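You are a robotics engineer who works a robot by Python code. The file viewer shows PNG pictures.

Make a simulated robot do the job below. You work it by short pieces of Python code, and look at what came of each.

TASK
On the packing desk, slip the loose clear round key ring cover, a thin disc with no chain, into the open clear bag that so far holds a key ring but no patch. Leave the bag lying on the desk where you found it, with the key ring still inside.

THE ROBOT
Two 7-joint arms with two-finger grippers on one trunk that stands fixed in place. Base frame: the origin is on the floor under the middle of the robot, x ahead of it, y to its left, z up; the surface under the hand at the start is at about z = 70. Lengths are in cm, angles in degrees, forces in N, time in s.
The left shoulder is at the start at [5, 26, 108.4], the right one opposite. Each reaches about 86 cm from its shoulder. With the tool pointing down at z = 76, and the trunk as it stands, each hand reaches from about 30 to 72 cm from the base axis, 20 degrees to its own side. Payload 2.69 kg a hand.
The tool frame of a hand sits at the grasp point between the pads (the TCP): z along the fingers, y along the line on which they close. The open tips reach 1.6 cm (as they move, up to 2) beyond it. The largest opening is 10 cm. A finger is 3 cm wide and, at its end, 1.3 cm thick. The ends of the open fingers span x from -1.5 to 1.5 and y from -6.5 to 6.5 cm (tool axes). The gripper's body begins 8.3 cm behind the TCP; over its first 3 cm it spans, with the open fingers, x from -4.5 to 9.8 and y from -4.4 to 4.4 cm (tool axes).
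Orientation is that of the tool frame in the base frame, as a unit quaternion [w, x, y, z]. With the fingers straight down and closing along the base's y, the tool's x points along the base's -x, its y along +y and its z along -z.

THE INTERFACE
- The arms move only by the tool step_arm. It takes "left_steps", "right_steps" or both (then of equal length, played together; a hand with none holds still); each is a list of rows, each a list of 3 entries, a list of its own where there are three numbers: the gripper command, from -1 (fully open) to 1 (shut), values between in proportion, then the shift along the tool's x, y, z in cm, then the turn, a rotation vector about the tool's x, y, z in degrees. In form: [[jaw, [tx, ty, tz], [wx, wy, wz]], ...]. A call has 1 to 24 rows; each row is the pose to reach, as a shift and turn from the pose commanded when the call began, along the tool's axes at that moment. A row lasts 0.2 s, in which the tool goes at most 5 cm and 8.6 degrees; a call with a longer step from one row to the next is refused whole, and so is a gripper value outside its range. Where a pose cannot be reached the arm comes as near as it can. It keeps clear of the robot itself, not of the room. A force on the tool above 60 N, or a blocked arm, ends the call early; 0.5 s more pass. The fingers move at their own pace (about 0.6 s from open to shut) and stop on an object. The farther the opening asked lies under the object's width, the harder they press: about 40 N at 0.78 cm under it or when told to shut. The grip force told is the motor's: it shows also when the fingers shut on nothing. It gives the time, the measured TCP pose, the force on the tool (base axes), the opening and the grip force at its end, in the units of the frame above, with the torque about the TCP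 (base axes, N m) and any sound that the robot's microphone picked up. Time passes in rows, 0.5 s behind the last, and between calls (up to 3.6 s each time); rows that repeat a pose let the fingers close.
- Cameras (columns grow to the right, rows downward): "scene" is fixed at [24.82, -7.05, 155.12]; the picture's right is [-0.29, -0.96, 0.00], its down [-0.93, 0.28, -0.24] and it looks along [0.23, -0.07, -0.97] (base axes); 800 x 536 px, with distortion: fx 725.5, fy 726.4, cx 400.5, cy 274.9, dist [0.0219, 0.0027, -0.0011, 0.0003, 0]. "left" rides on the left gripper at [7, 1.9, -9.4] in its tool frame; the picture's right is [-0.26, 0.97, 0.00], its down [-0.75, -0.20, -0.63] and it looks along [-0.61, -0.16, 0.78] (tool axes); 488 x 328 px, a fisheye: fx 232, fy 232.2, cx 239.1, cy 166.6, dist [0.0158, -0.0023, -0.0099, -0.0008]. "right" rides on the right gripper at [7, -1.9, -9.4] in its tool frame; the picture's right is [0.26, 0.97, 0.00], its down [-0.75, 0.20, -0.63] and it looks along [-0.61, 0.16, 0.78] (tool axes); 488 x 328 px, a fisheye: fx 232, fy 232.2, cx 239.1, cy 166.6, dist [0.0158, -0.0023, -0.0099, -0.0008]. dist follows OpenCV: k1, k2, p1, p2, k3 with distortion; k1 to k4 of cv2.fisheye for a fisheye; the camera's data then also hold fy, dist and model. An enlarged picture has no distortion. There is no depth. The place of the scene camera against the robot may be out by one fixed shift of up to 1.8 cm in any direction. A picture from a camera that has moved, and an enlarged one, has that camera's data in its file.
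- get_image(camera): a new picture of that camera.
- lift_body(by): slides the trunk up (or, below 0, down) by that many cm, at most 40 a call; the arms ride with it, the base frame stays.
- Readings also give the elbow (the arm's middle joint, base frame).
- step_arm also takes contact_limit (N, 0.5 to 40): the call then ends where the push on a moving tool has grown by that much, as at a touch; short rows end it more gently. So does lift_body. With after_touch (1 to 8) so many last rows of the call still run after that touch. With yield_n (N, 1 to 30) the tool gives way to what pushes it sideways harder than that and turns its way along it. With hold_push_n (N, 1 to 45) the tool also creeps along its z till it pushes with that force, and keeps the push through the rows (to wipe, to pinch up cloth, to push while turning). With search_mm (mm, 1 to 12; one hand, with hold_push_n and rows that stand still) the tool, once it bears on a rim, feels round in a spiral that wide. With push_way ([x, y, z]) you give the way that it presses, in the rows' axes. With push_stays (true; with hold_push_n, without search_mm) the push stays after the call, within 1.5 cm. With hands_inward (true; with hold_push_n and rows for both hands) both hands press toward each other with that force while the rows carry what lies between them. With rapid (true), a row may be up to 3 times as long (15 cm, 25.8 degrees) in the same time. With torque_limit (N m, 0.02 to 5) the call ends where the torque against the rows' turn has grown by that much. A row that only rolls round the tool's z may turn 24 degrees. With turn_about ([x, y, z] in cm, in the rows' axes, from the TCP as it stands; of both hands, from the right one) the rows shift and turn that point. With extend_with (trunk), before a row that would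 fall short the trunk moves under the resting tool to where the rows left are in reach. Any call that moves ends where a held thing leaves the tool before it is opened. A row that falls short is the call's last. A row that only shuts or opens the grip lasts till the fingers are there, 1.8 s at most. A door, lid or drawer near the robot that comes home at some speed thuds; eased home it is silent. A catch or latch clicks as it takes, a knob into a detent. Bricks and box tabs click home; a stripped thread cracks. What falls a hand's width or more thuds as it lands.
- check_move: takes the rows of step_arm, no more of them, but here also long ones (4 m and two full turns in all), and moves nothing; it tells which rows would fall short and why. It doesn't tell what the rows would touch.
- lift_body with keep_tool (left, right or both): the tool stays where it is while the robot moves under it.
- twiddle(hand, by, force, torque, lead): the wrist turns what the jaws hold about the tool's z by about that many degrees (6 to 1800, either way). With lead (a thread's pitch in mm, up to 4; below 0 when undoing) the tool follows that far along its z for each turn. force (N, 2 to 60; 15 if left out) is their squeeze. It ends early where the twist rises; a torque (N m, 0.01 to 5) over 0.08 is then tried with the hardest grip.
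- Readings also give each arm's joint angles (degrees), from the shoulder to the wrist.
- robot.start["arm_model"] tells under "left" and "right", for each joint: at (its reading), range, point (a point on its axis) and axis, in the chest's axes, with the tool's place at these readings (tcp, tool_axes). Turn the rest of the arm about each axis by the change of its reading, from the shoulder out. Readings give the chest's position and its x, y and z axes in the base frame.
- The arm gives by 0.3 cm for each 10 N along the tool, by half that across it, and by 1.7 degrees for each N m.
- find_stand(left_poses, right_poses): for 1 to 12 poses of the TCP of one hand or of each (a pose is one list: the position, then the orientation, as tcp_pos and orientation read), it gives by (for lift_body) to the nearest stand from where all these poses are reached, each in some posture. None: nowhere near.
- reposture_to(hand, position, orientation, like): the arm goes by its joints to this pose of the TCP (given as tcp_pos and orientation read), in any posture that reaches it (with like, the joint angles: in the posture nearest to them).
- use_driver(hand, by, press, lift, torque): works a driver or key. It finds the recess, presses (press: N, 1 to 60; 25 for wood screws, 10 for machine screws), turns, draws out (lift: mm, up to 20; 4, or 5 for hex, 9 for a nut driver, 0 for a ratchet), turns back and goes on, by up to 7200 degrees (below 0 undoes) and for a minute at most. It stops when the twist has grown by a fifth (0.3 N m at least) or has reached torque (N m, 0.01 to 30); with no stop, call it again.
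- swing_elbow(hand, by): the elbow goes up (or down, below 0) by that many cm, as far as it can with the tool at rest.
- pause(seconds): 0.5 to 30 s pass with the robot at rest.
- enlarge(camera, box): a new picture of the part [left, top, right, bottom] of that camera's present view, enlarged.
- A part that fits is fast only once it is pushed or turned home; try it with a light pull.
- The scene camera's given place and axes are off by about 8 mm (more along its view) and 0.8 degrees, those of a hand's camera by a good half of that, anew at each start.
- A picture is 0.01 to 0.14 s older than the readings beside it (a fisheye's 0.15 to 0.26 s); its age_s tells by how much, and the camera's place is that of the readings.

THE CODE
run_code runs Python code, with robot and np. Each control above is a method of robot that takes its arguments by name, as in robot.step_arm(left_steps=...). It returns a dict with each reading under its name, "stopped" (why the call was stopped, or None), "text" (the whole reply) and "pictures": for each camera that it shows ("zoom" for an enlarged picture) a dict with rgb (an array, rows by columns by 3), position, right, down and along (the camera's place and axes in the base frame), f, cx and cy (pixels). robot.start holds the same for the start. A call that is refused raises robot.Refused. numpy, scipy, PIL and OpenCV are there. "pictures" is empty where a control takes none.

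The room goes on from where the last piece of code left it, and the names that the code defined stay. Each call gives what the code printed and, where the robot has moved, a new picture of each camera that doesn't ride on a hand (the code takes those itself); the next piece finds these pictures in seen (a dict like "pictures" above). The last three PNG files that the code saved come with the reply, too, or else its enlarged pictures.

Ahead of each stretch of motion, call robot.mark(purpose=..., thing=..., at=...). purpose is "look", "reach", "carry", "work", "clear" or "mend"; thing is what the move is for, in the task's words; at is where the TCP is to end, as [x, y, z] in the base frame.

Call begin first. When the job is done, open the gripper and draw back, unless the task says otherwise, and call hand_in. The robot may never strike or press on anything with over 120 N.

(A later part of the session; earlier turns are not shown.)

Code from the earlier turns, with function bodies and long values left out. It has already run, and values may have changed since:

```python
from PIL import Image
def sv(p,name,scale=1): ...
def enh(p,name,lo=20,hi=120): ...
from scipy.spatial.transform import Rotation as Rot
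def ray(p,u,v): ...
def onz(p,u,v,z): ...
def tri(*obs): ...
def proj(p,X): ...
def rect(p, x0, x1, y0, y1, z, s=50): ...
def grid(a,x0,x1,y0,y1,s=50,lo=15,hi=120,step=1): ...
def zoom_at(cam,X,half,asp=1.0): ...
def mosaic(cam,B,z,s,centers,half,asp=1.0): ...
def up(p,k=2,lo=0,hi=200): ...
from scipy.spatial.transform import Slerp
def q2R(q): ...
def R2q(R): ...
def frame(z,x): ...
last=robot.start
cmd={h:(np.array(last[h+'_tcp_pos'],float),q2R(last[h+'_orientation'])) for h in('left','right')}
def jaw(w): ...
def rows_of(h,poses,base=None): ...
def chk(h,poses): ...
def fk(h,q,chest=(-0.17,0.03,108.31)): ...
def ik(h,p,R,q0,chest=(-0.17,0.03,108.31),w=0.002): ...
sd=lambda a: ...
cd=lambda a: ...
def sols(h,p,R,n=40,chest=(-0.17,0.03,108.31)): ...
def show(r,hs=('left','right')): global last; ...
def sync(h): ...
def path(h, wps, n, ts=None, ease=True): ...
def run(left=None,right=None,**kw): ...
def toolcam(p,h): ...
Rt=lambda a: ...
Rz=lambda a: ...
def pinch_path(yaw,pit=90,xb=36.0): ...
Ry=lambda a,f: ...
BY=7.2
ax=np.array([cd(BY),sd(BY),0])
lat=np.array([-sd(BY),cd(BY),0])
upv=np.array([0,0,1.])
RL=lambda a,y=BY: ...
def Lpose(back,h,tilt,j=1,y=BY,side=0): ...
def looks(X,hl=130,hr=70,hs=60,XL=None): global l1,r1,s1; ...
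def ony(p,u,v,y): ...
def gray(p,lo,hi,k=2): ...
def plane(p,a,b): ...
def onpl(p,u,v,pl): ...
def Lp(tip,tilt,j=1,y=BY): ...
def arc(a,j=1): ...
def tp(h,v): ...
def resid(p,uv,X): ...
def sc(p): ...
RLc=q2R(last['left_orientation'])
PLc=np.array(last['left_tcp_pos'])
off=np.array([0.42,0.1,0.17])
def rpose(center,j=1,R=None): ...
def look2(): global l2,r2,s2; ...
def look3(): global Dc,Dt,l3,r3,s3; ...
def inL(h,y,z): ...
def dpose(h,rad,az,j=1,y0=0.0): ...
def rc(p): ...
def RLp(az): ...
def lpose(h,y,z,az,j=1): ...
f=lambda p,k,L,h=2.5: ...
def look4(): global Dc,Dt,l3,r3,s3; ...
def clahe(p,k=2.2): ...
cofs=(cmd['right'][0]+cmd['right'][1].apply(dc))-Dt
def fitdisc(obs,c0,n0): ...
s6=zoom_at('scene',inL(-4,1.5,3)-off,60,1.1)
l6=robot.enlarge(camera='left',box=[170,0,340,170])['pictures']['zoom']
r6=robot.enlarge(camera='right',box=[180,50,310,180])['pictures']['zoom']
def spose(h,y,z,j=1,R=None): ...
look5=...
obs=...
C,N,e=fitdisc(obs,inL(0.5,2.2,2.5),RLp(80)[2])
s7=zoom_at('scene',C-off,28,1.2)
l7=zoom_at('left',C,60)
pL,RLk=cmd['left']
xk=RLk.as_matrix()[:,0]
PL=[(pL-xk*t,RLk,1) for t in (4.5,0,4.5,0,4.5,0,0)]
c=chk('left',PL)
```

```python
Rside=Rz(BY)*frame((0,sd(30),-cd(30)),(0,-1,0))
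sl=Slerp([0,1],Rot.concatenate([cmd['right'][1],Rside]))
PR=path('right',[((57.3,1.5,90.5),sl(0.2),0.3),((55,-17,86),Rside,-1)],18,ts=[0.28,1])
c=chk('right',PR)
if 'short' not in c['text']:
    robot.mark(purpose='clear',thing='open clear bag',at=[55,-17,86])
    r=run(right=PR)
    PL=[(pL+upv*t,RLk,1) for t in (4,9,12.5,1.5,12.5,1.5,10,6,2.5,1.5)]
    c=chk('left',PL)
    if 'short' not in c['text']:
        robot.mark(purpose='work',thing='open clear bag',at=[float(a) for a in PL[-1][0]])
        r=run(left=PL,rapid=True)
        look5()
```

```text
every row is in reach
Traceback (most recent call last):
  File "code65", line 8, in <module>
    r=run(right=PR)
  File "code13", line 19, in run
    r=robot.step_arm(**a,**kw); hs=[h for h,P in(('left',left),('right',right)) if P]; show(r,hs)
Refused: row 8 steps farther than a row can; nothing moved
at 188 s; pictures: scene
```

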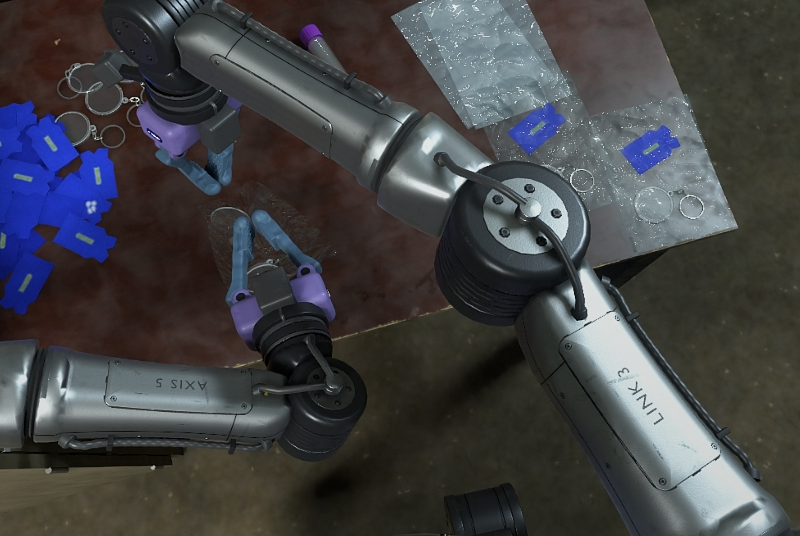

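```python
PR=path('right',[((57.3,1.5,90.5),sl(0.24),0.5),((55,-17,86),Rside,-1)],24,ts=[0.25,1])
r=run(right=PR)
PL=[(pL+upv*t,RLk,1) for t in (4,9,12.5,1.5,12.5,1.5,10,6,2.5,1.5)]
c=chk('left',PL)
if 'short' not in c['text']:
    robot.mark(purpose='work',thing='open clear bag',at=[float(a) for a in PL[-1][0]])
    r=run(left=PL,rapid=True)
    look5()
```

```text
t 193.3 stopped None
right [55.02, -16.8, 85.93] z [-0.06  0.5  -0.87] F [0.0, 0.9, 0.0] w 9.8 g 0.1 q [70.5, 39.9, -68.0, 83.0, 99.3, -80.5, -58.7]
["right joints allow a turn about the tool's z of: [230.0, -110.0]", 'chest position: [0.08, 0.13, 108.41]']
every row is in reach
t 196.3 stopped None
left [49.92, 0.64, 86.33] z [ 0.94  0.12 -0.32] F [-0.5, 0.8, 0.5] w 0.16 g 39.8 q [86.6, 4.5, -114.9, 109.3, 15.7, -104.4, 120.3]
["left joints allow a turn about the tool's z of: [330.0, -110.0]", 'chest position: [0.01, -0.0, 108.32]']
at 200 s; pictures: scene, a.png, b.png, c.png
```

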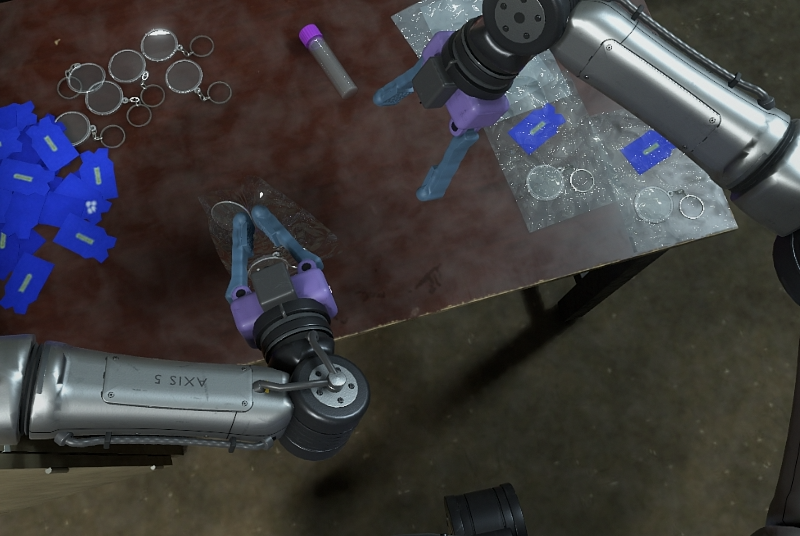

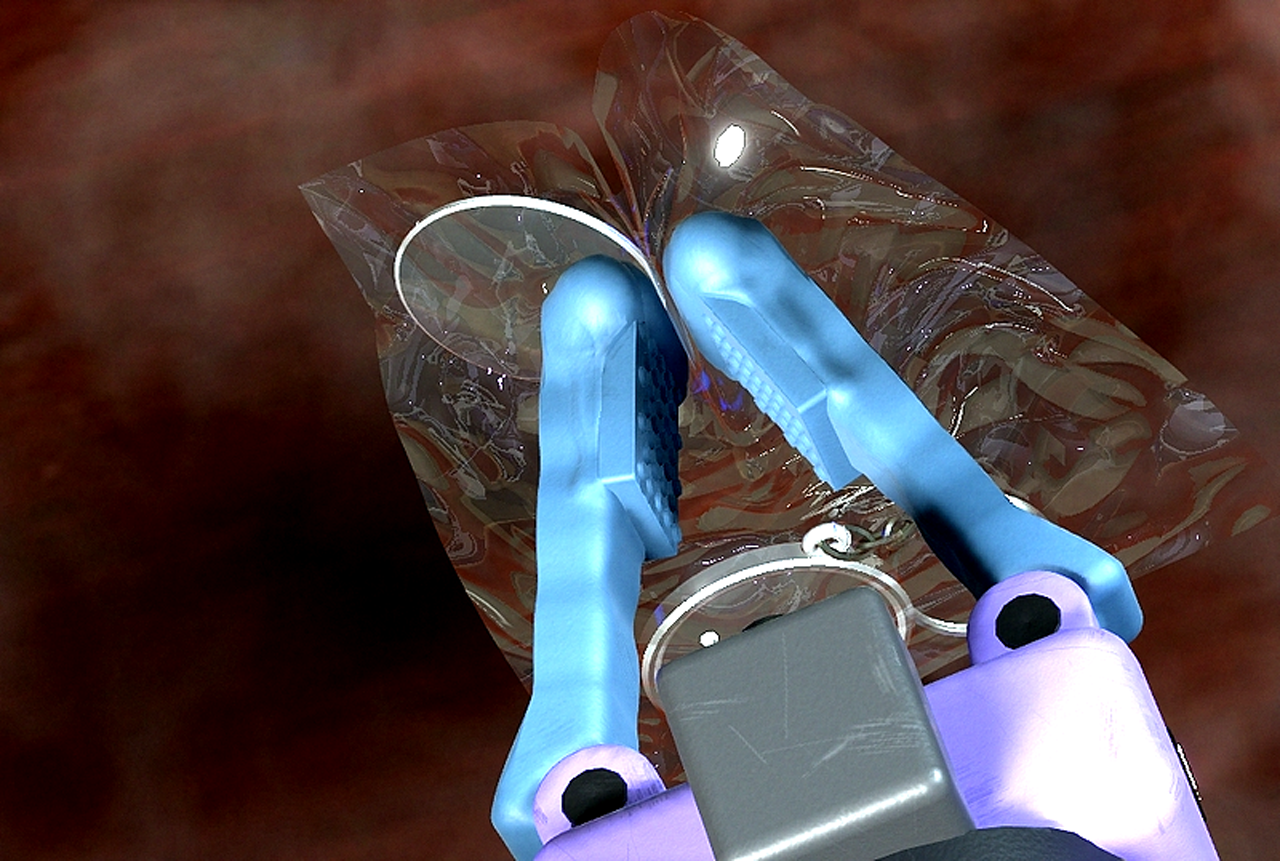

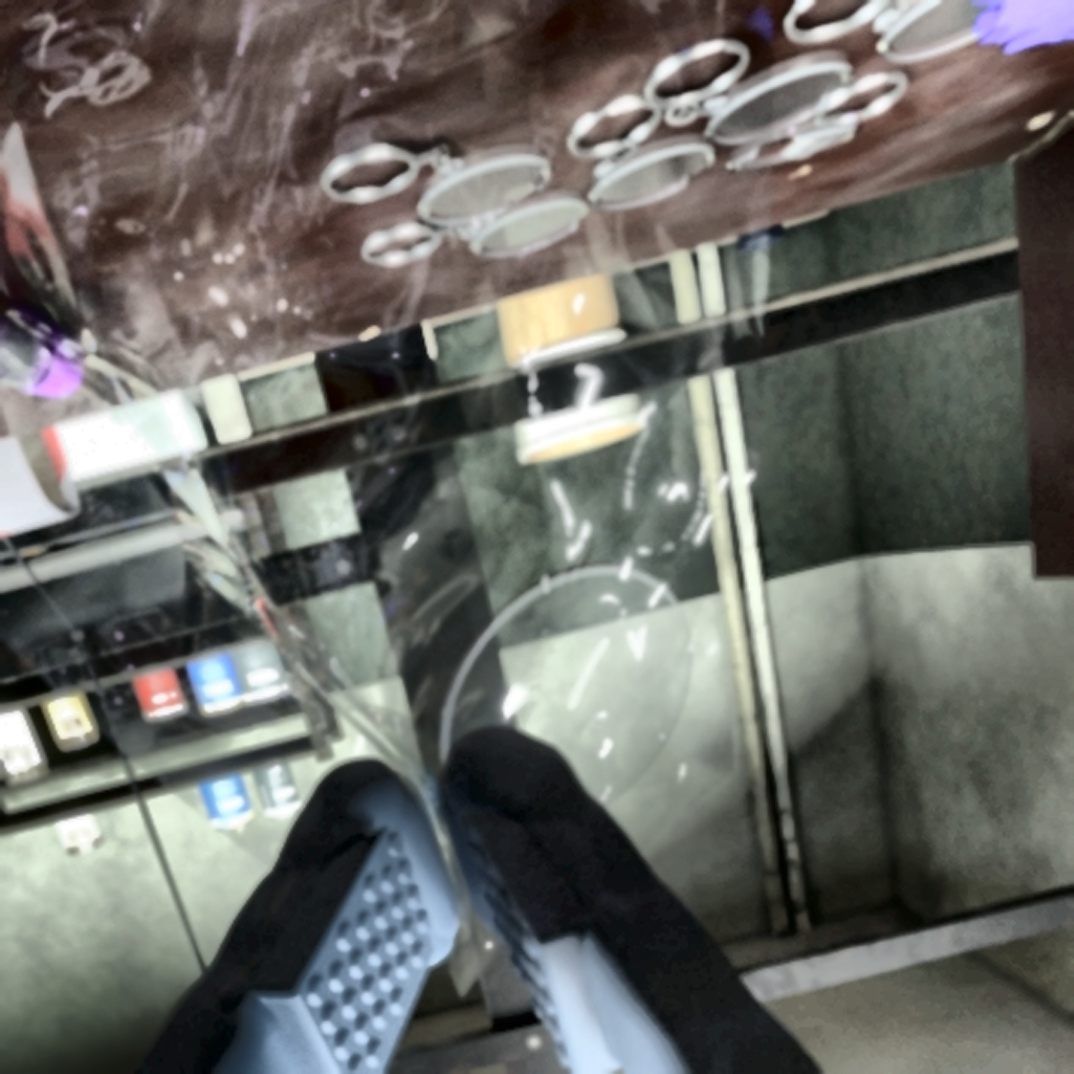

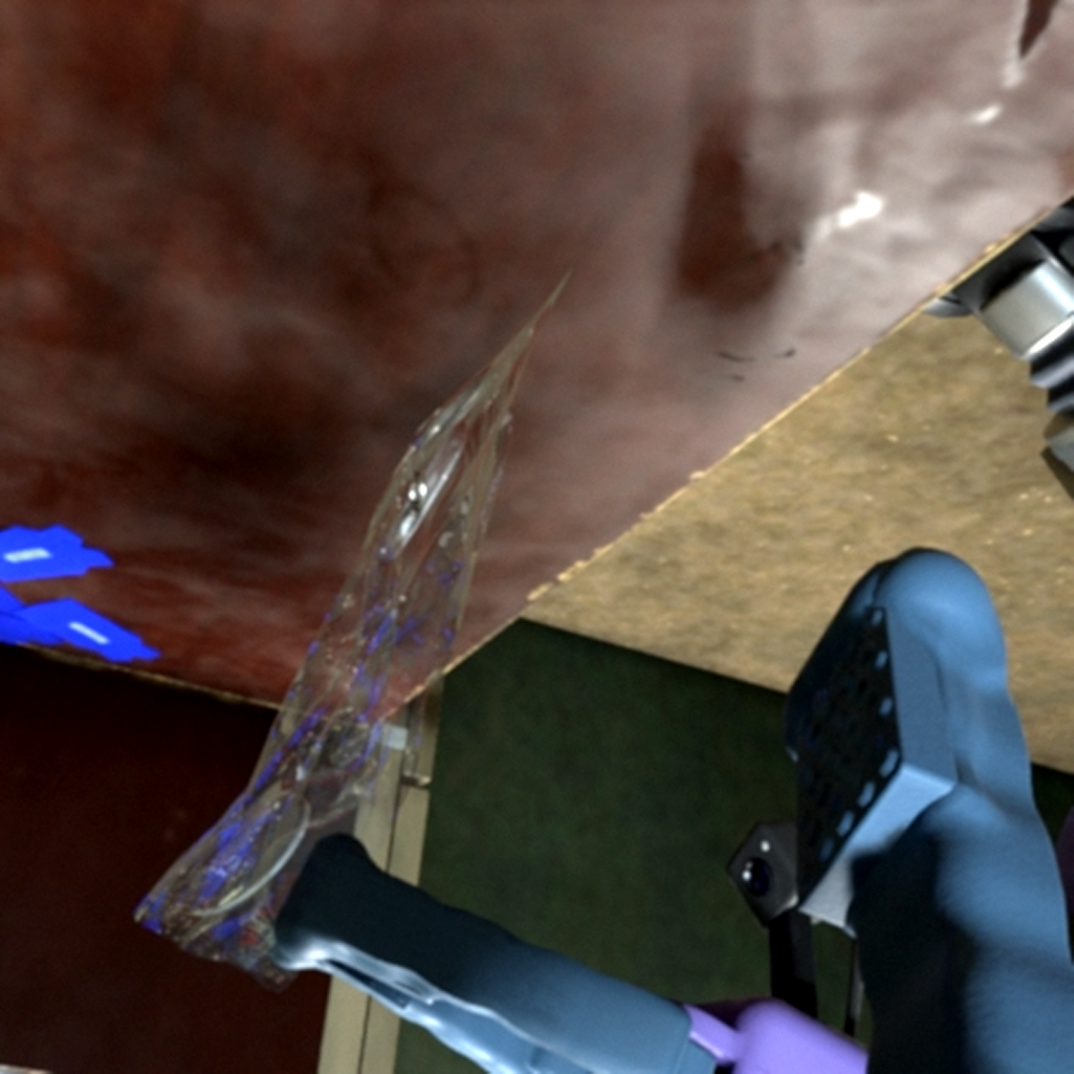

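```python
RLc=q2R(last['left_orientation']); PLc=np.array(last['left_tcp_pos']); xl,yl,zl=RLc.as_matrix().T
s7=zoom_at('scene',inL(0.5,2.5,3)-off,30,1.2); Image.fromarray(up(s7,1.8,22,100)).save('a.png')
l7=zoom_at('left',inL(0,3,3),62); Image.fromarray(clahe(l7,2.2)).save('b.png')
r7=zoom_at('right',inL(0,1,3),32); Image.fromarray(up(r7,2.2,5,130)).save('c.png')
print('closed right corner',tri((sc(s6),1275/1.6,515/1.6),(r6,570/2.2,272/2.2)))
```

```text
closed right corner (array([49.29, -7.21, 72.5 ]), [0.17, 0.17])
at 207 s; pictures: a.png, b.png, c.png
```

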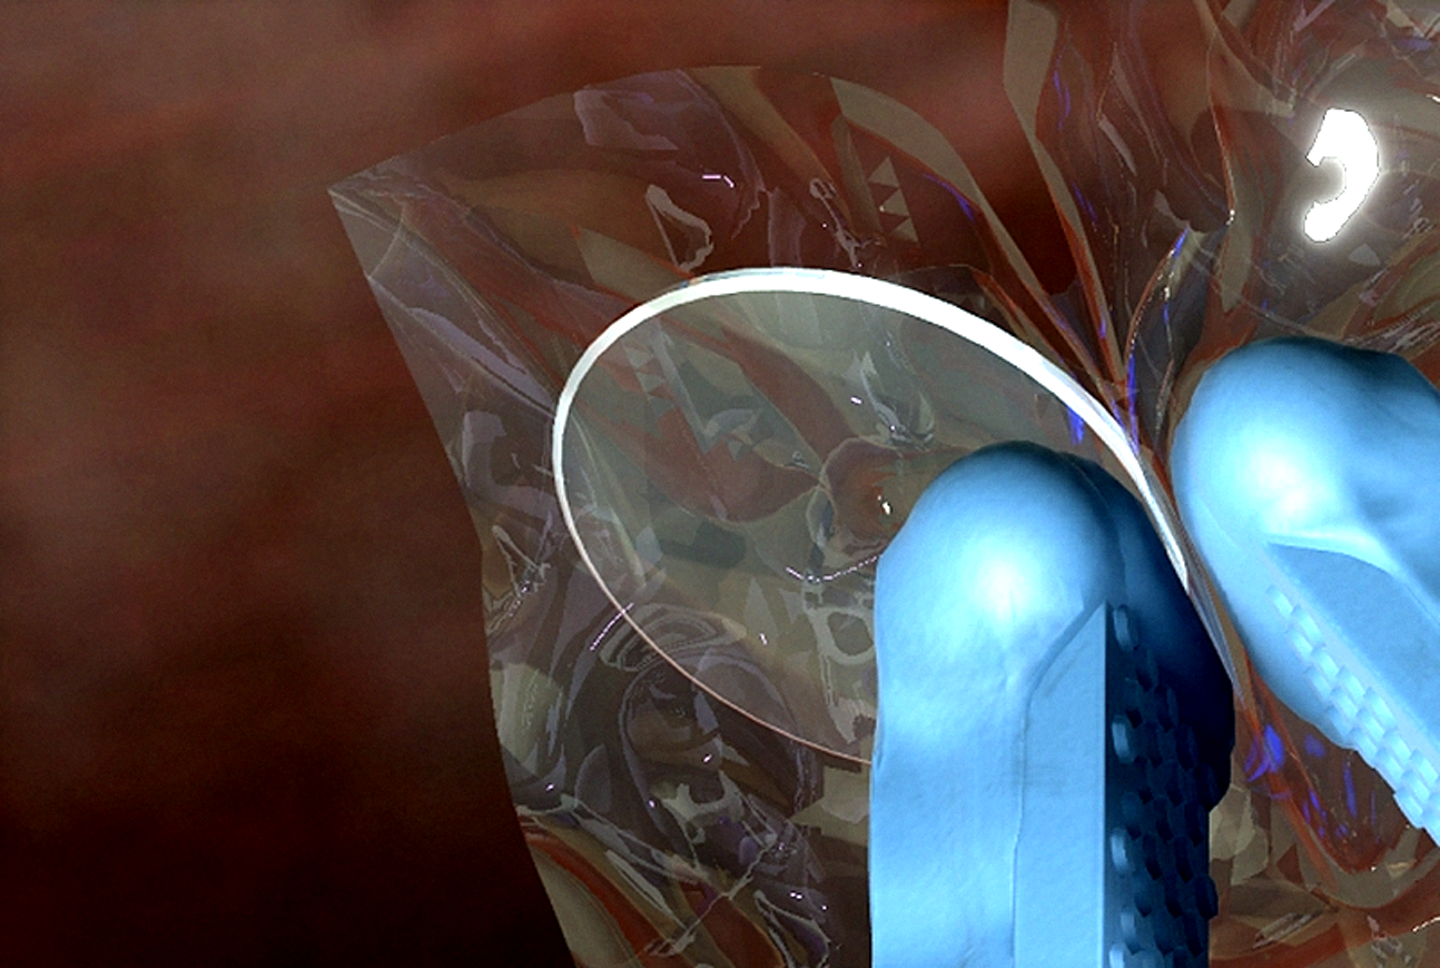

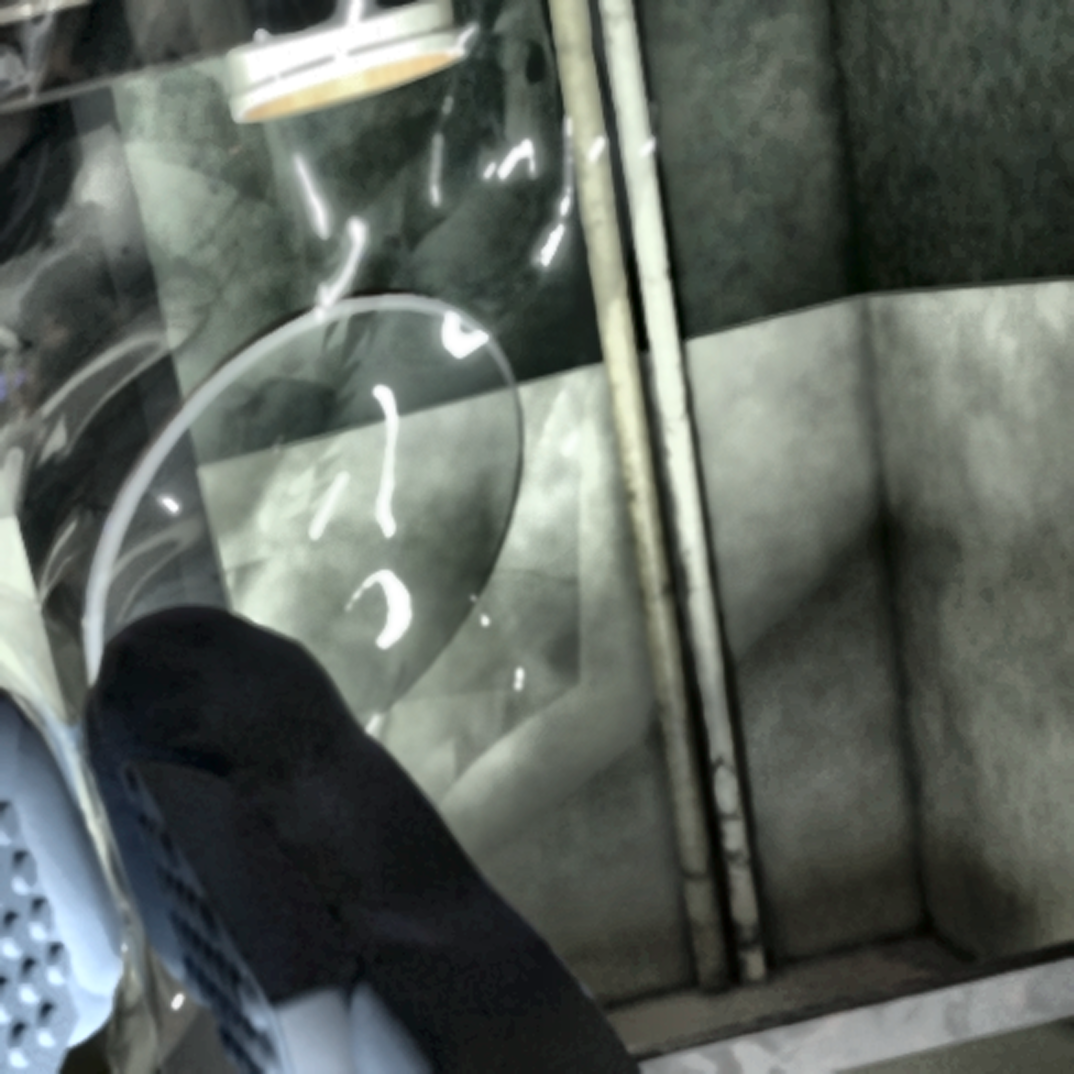

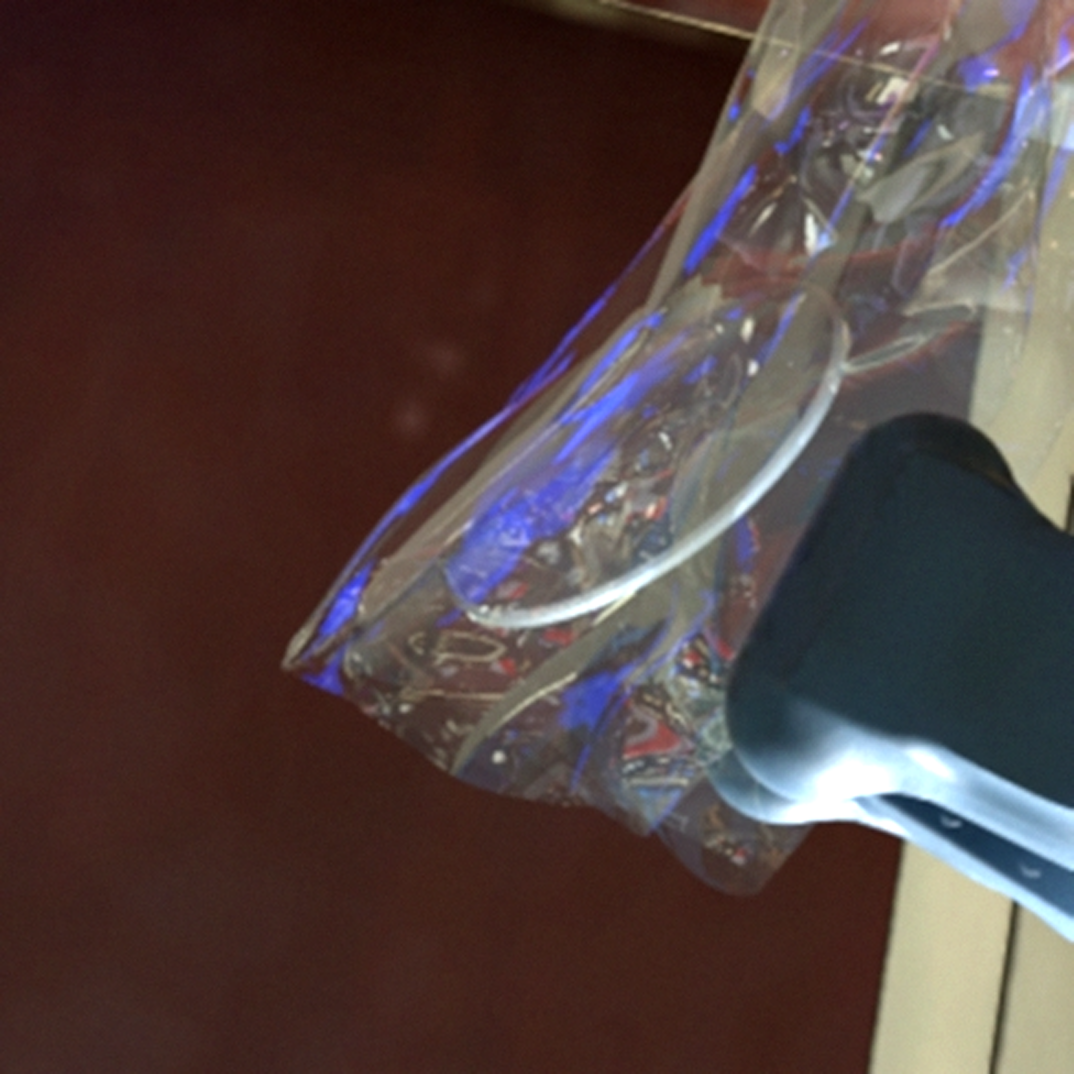

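```python
Xc,e=tri((sc(s7),328/1.8,189/1.8),(l7,580/2.2,685/2.2)); vc=RLc.inv().apply(Xc-PLc); print('corner',Xc,vc,e)
obs=[(sc(s7),1.8,[(560,440),(600,345),(690,290),(800,280),(920,305),(1050,378),(1140,480),(1185,580),(590,570),(700,690),(860,762)]),(l7,2.2,[(95,650),(125,500),(220,380),(330,312),(420,302),(500,350),(522,450),(485,585),(400,700)])]
C,N,e=fitdisc(obs,inL(-0.4,1.7,3.2),RLp(60)[2]); print('disc',RLc.inv().apply(C-PLc),RLc.inv().apply(N),np.abs(e).max())
def on_curve(p,k,uv,p2,k2,a,b): return onpl(p,uv[0]/k,uv[1]/k,plane(p2,(a[0]/k2,a[1]/k2),(b[0]/k2,b[1]/k2)))
print('bottom lip',[RLc.inv().apply(on_curve(sc(s7),1.8,uv,l7,2.2,(580,685),(440,805))-PLc) for uv in [(450,135),(560,92),(700,66)]])
print('top lip',[RLc.inv().apply(on_curve(sc(s7),1.8,uv,l7,2.2,(580,685),(400,700))-PLc) for uv in [(450,205),(575,228),(680,275)]])
print('finger check',resid(sc(s7),(1010/1.8,575/1.8),inL(0.9,0.72,1.2)))
```

```text
corner [54.84  5.19 86.86] [-2.28  3.91  4.98] [0.02, 0.02]
disc [0.58 1.82 3.22] [-0.24  0.46 -0.85] 0.06002095246810969
bottom lip [array([-2.62,  3.07,  4.69]), array([-2.92,  2.31,  4.4 ]), array([-3.17,  1.43,  3.93])]
top lip [array([-2.01,  3.29,  4.72]), array([-1.72,  2.65,  4.43]), array([-1.4 ,  2.18,  4.03])]
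finger check [ 0.03 -0.24 -0.02]
at 207 s; pictures: none, as the robot has not moved
```

```python
print('bottom lip',[RLc.inv().apply(on_curve(sc(s7),1.8,uv,l7,2.2,(580,685),(400,700))-PLc) for uv in [(450,135),(560,92),(700,66)]])
print('top lip',[RLc.inv().apply(on_curve(sc(s7),1.8,uv,l7,2.2,(580,685),(440,805))-PLc) for uv in [(450,205),(575,228),(680,275)]])
print('cofs',cofs)
def Rg(az,lean=0,tilt=0):
    uu=cd(az)*zl+sd(az)*yl; nn=cd(az)*yl-sd(az)*zl; d_=cd(tilt)*xl+sd(tilt)*nn
    return frame(cd(lean)*d_+sd(lean)*uu,-uu)
def gpose(h,y,z,R,j,shift=0): return (inL(h,y,z)+shift+np.array([-0.35,0.1,-0.1])-R.apply([0,0.1,1.25]),R,j)
dz=np.array([0,0,-2.3])
for lean,tilt in [(15,0),(15,8),(20,5),(10,5)]:
    R=Rg(62,lean,tilt); print(lean,tilt,R.as_matrix()[:,2])
    chk('right',[gpose(5,3.1,4.5,R,0,dz),gpose(1.5,3.3,4.65,R,0,dz),gpose(2.2,4.4,2.8,Rg(80,lean,0),0,dz)])
    print(ik('right',gpose(1.5,3.3,4.65,R,0,dz)[0],R,np.array(last['right_joint angles']))[:2])
```

```text
bottom lip [array([-2.21,  3.12,  5.08]), array([-2.12,  2.41,  5.15]), array([-1.94,  1.57,  5.08])]
top lip [array([-2.31,  3.25,  4.44]), array([-2.34,  2.57,  3.85]), array([-2.25,  2.08,  3.26])]
cofs [-0.5  -0.3  -0.21]
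15 0 [-0.23  0.2  -0.95]
every row is in reach
(array([ 81.01,  -0.83, -79.42,  51.56,  93.87, -91.64, -15.08]), np.float64(0.001039333742527255))
15 8 [-0.34  0.25 -0.91]
every row is in reach
(array([ 80.34,  -3.86, -77.35,  41.62,  98.48, -95.37, -19.57]), np.float64(0.0016124687279853442))
20 5 [-0.26  0.31 -0.91]
every row is in reach
(array([ 79.16,   1.83, -77.24,  52.57,  97.44, -89.18, -15.4 ]), np.float64(0.0009636809114127911))
10 5 [-0.33  0.15 -0.93]
every row is in reach
(array([ 81.88,  -7.75, -79.05,  37.1 ,  95.78, -98.45, -21.24]), np.float64(0.0020639924185820997))
at 213 s; pictures: scene
```

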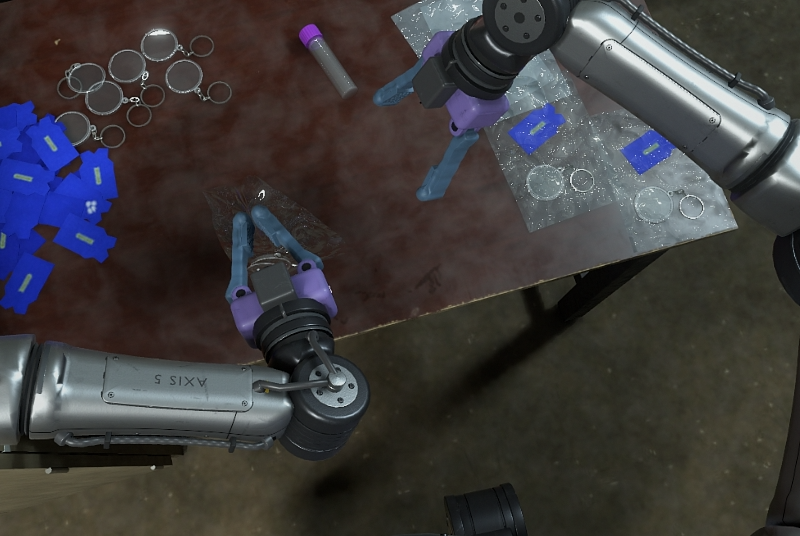

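```python
dz=np.array([-2.7,0.4,-2.2]); Rc=Rg(62,8,5)
PL=path('left',[(cmd['left'][0]+dz*[1,1,0.3],RLk,1),(cmd['left'][0]+dz,RLk,1)],16,ts=[0.6,1])
w=gpose(3.8,3.5,5.0,Rc,jaw(2.4),dz)
sl=Slerp([0,1],Rot.concatenate([cmd['right'][1],Rc]))
PR=path('right',[((54.5,-6,91),sl(0.55),jaw(3)),(w[0]+[0.4,-0.6,1.8],sl(0.95),jaw(2.4)),w],16,ts=[0.48,0.86,1])
c=robot.check_move(left_steps=rows_of('left',PL),right_steps=rows_of('right',PR)); print(c['text'])
if 'short' not in c['text']:
    robot.mark(purpose='reach',thing='open clear bag',at=[float(a) for a in gpose(1.5,3.5,4.8,Rc,1,dz)[0]])
    r=run(left=PL,right=PR)
    RLc=q2R(last['left_orientation']); PLc=np.array(last['left_tcp_pos']); xl,yl,zl=RLc.as_matrix().T
    def look6():
        global s7,l7,r7
        s7=zoom_at('scene',inL(1,2.2,3)-off,42,1.2); Image.fromarray(up(s7,1.6,22,105)).save('a.png')
        l7=zoom_at('left',inL(-0.5,2.5,3),80); Image.fromarray(clahe(l7,2.2)).save('b.png')
        r7=robot.enlarge(camera='right',box=[170,60,320,210])['pictures']['zoom']; Image.fromarray(up(r7,2,10,160)).save('c.png')
    look6()
```

```text
every row is in reach
t 220.7 stopped None
left [47.49, 1.11, 84.23] z [ 0.94  0.12 -0.32] F [-0.9, -0.6, 0.4] w 0.16 g 40.1 q [83.1, 3.9, -116.9, 111.4, 12.7, -108.2, 122.4]
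right [52.82, 5.46, 87.26] z [-0.34  0.12 -0.93] F [0.8, 0.8, 0.0] w 2.4 g 0.0 q [83.5, -7.1, -79.3, 42.8, 97.1, -100.5, -15.9]
["left joints allow a turn about the tool's z of: [330.0, -110.0]", "right joints allow a turn about the tool's z of: [190.0, -150.0]", 'chest position: [0.06, 0.06, 108.57]']
at 225 s; pictures: scene, a.png, b.png, c.png
```

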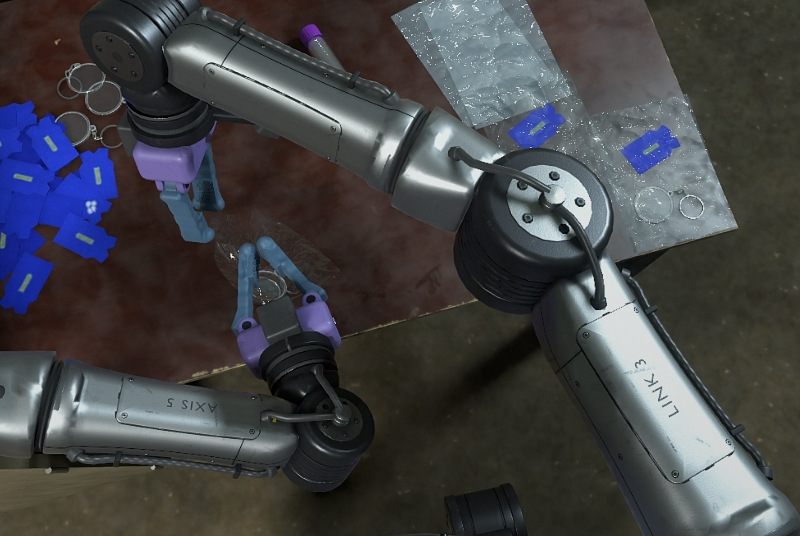

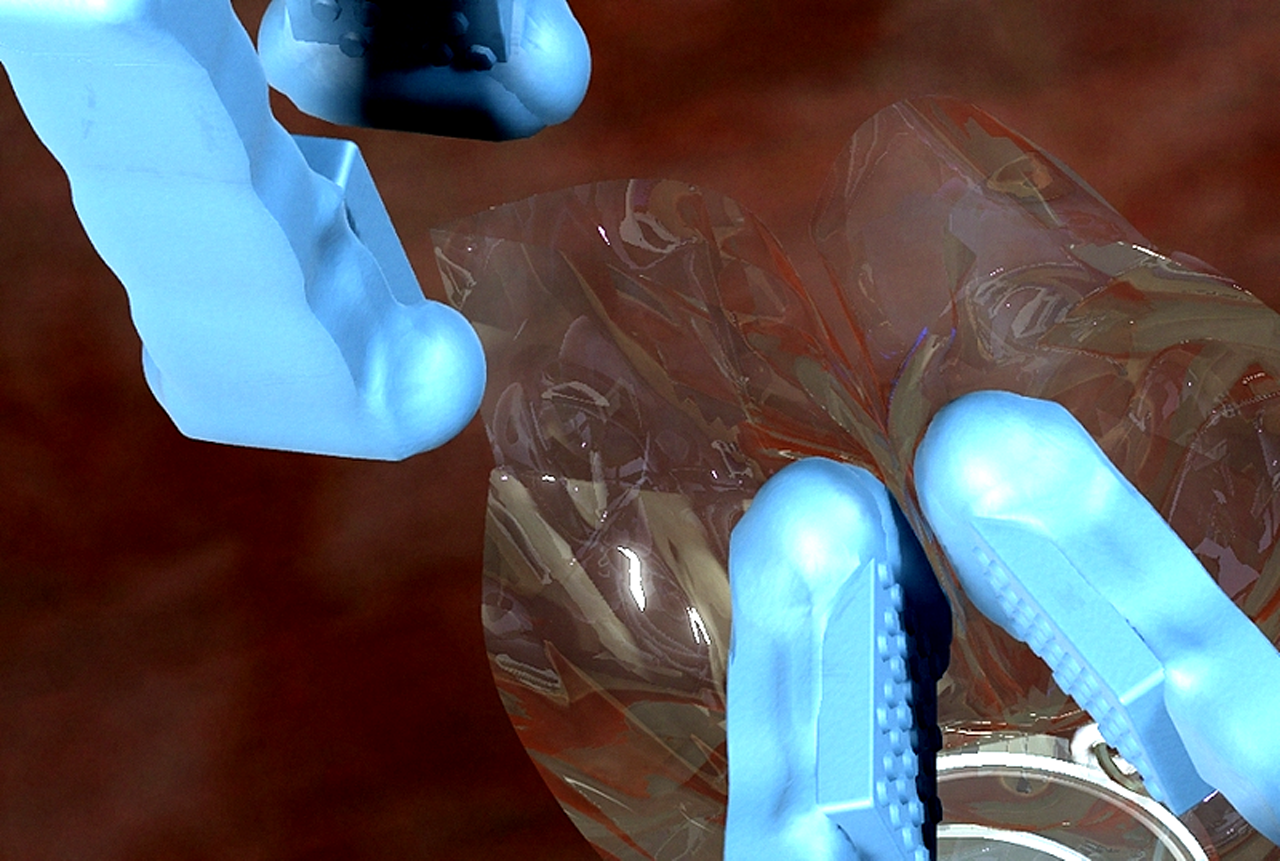

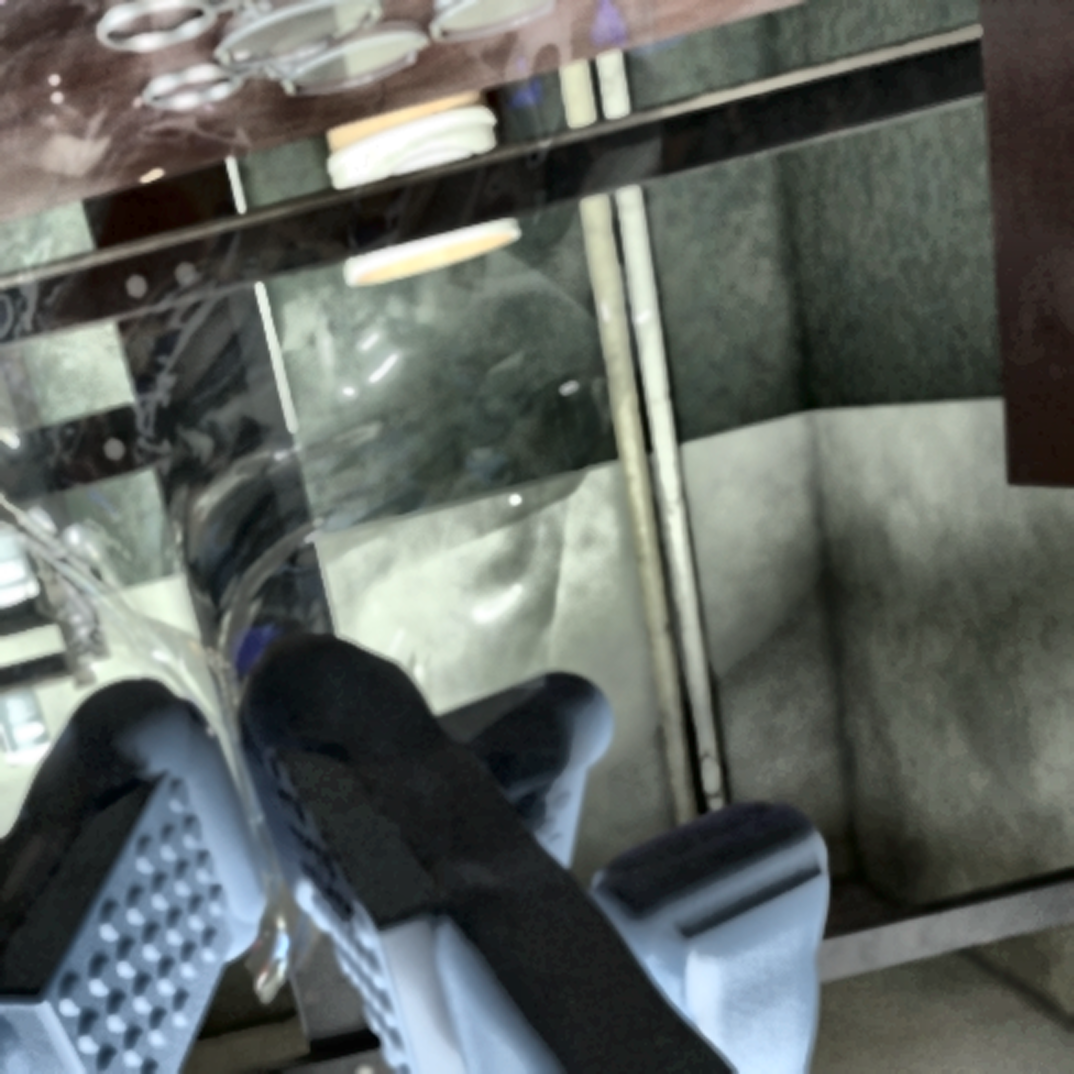

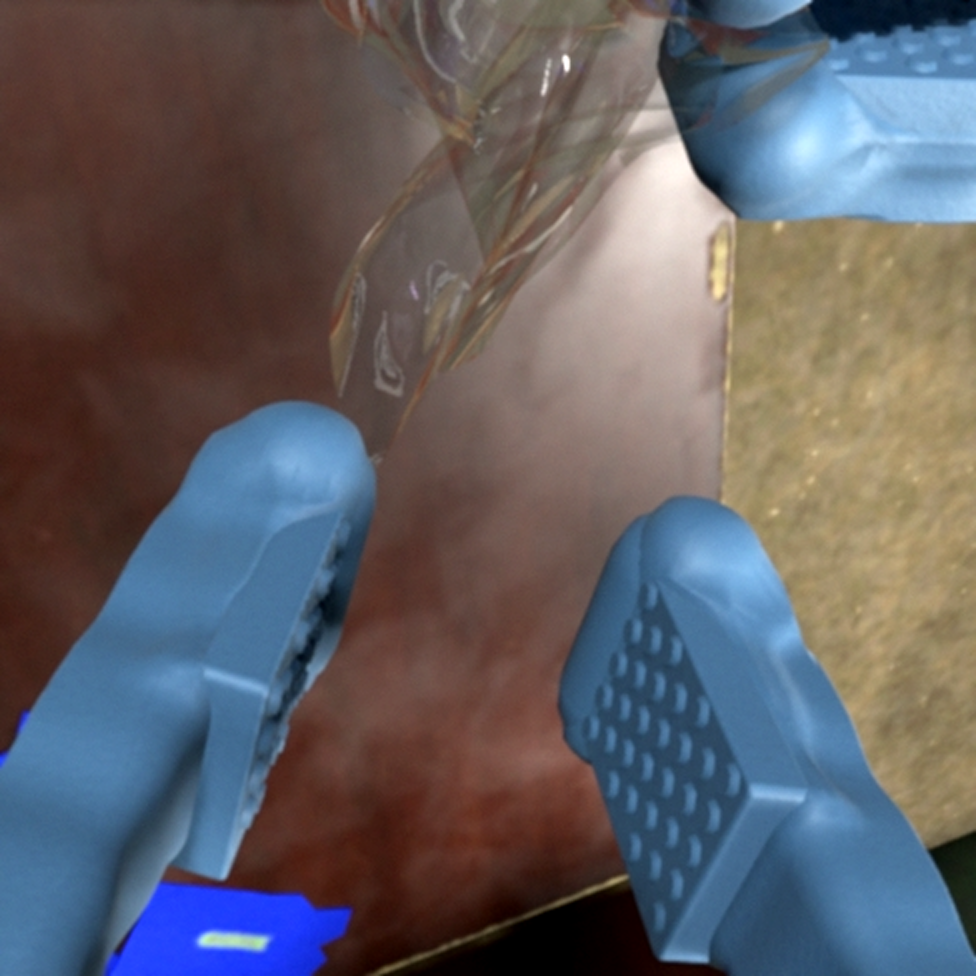

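```python
s8=robot.enlarge(camera='scene',box=[215,245,345,335])['pictures']['zoom']; Image.fromarray(up(s8,1.6,15,150)).save('a.png')
pl=robot.get_image(camera='left')['pictures']['left']; pr=robot.get_image(camera='right')['pictures']['right']
Image.fromarray(np.vstack([up(pl,2),up(pr,2)])).save('b.png')
r8=zoom_at('right',(47,1,74),45); Image.fromarray(up(r8,2,10,170)).save('c.png')
```

```text
at 227 s; pictures: a.png, b.png, c.png
```

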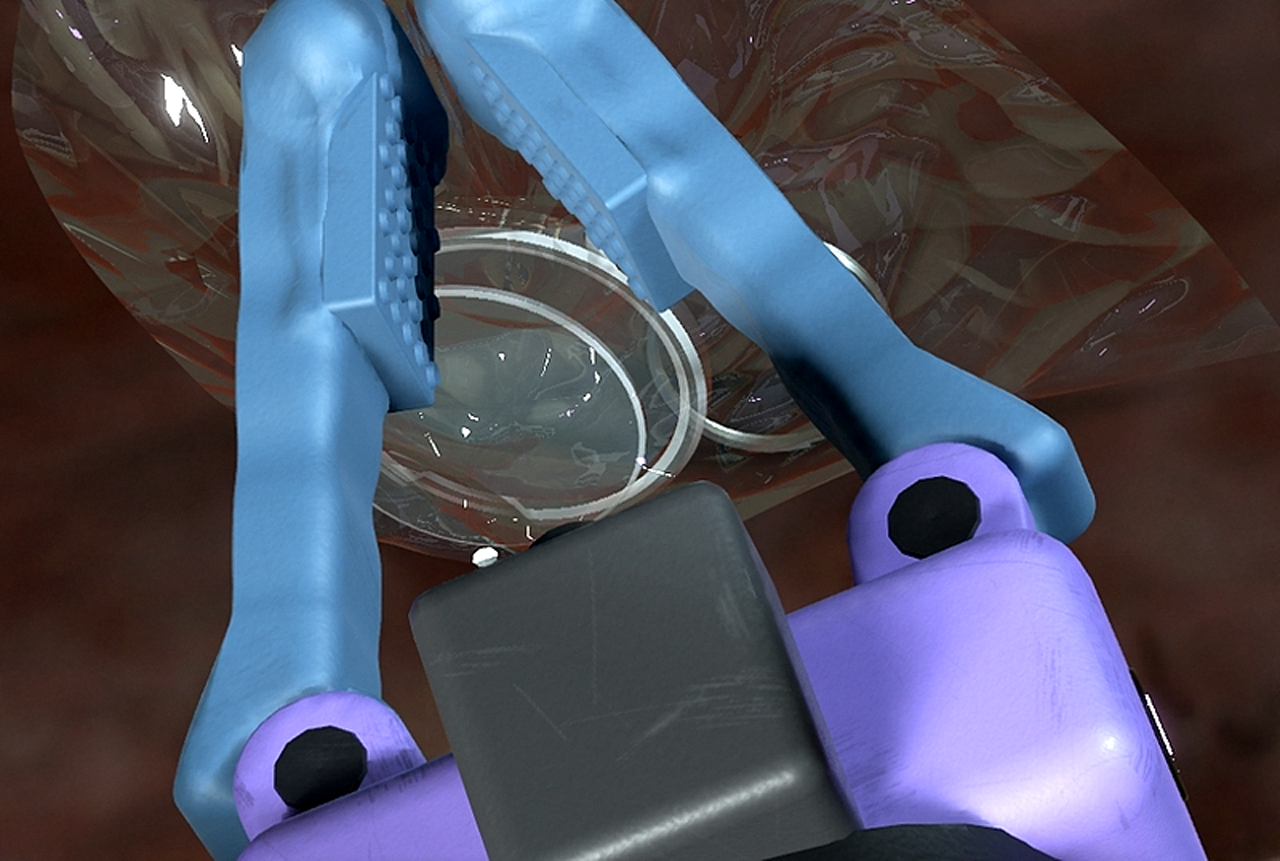

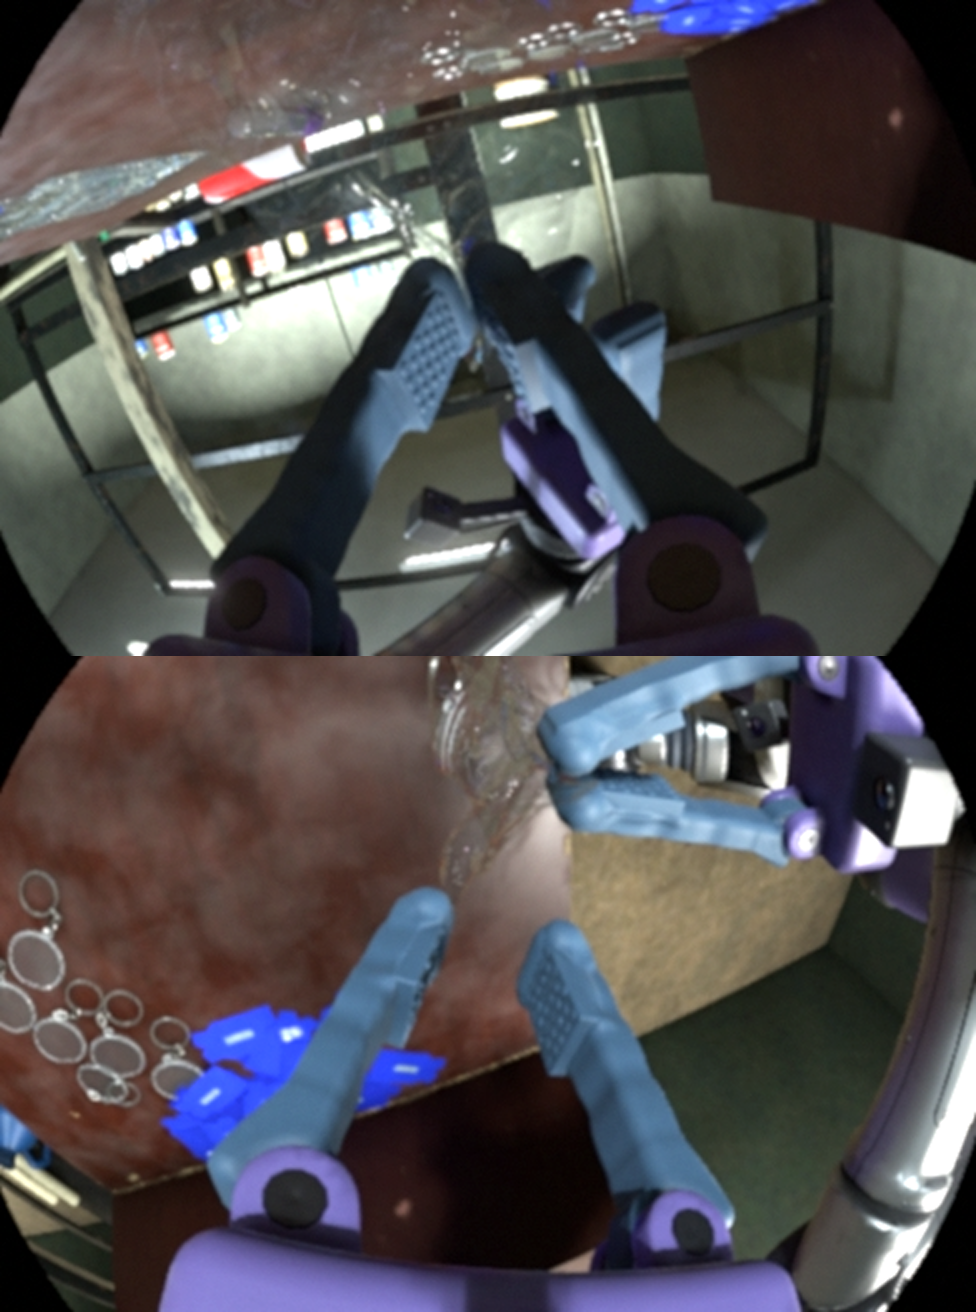

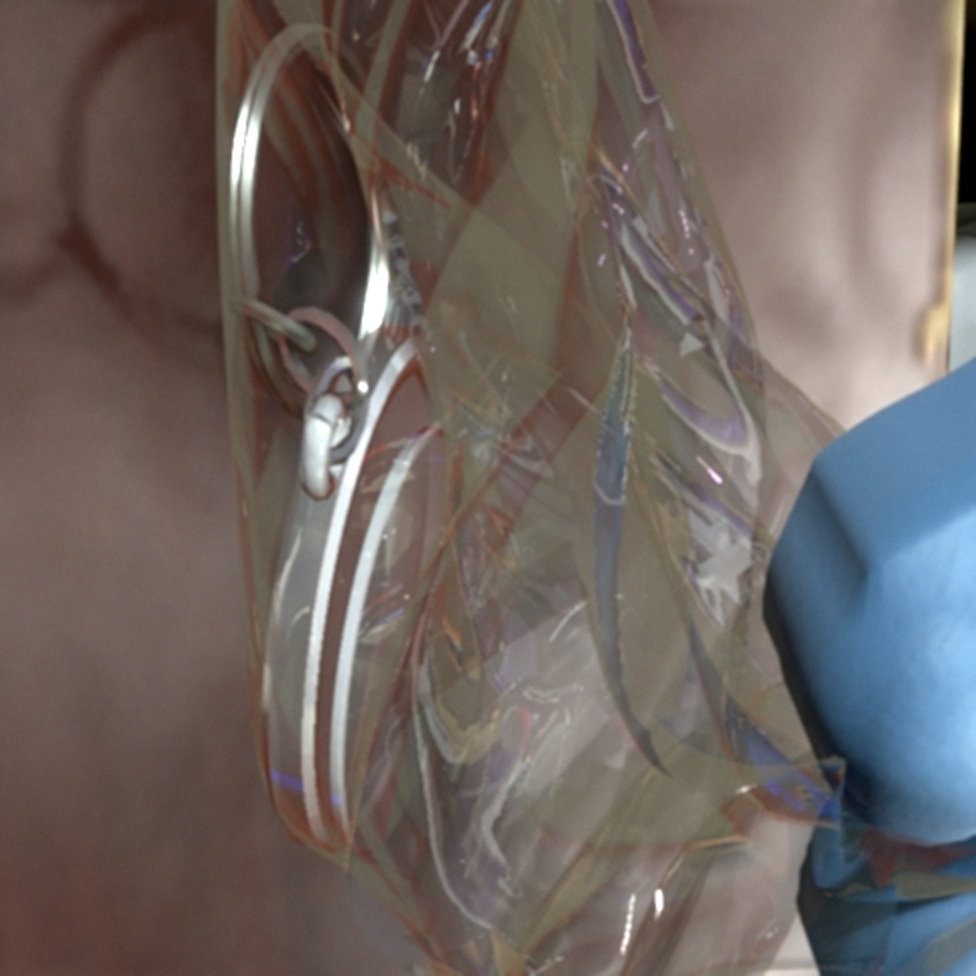

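```python
Rend=Rz(BY)*frame((0,sd(25),-cd(25)),(0,-1,0))
sl=Slerp([0,1],Rot.concatenate([cmd['right'][1],Rend]))
PR=path('right',[((53.8,3,91),sl(0.15),0.1),((53,-20,90),Rend,-1)],13,ts=[0.25,1])
c=chk('right',PR)
robot.mark(purpose='clear',thing='open clear bag',at=[53,-20,90])
r=run(right=PR)
pv=np.array([45.4,0.05,69.9])
def arc2(ang,Rr,tilt,side=0): return Lp(pv+Rr*(cd(ang)*ax+sd(ang)*upv)+lat*side,tilt,1)
PL=path('left',[arc2(63,14.9,61,0.5),arc2(50,15.4,49,0.3),arc2(36,15.7,36,0.1),arc2(22,15.9,22),arc2(7.5,15.9,8)],18)
c=chk('left',PL)
if 'short' not in c['text']:
    robot.mark(purpose='carry',thing='open clear bag',at=[float(a) for a in PL[-1][0]])
    r=run(left=PL)
s8=robot.enlarge(camera='scene',box=[170,130,380,340])['pictures']['zoom']; Image.fromarray(up(s8,1.5,10,150)).save('a.png')
r8=zoom_at('right',(54,1,71),75); Image.fromarray(up(r8,2,10,170)).save('c.png')
```

```text
every row is in reach
t 229.6 stopped None
right [53.09, -20.0, 89.9] z [-0.05  0.42 -0.91] F [0.3, -0.1, -0.8] w 9.77 g 0.0 q [74.9, 44.5, -67.5, 89.1, 99.2, -86.7, -54.7]
["right joints allow a turn about the tool's z of: [230.0, -110.0]", 'chest position: [0.09, 0.03, 108.43]']
every row is in reach
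t 233.7 stopped None
left [60.78, 1.93, 72.99] z [ 0.14  0.02 -0.99] F [0.0, 0.0, 0.4] w 0.16 g 39.7 q [76.1, 1.5, -94.0, 51.9, 74.2, -74.1, 60.6]
["left joints allow a turn about the tool's z of: [230.0, -110.0]", 'chest position: [0.09, 0.02, 108.39]']
at 234 s; pictures: scene, a.png, c.png
```

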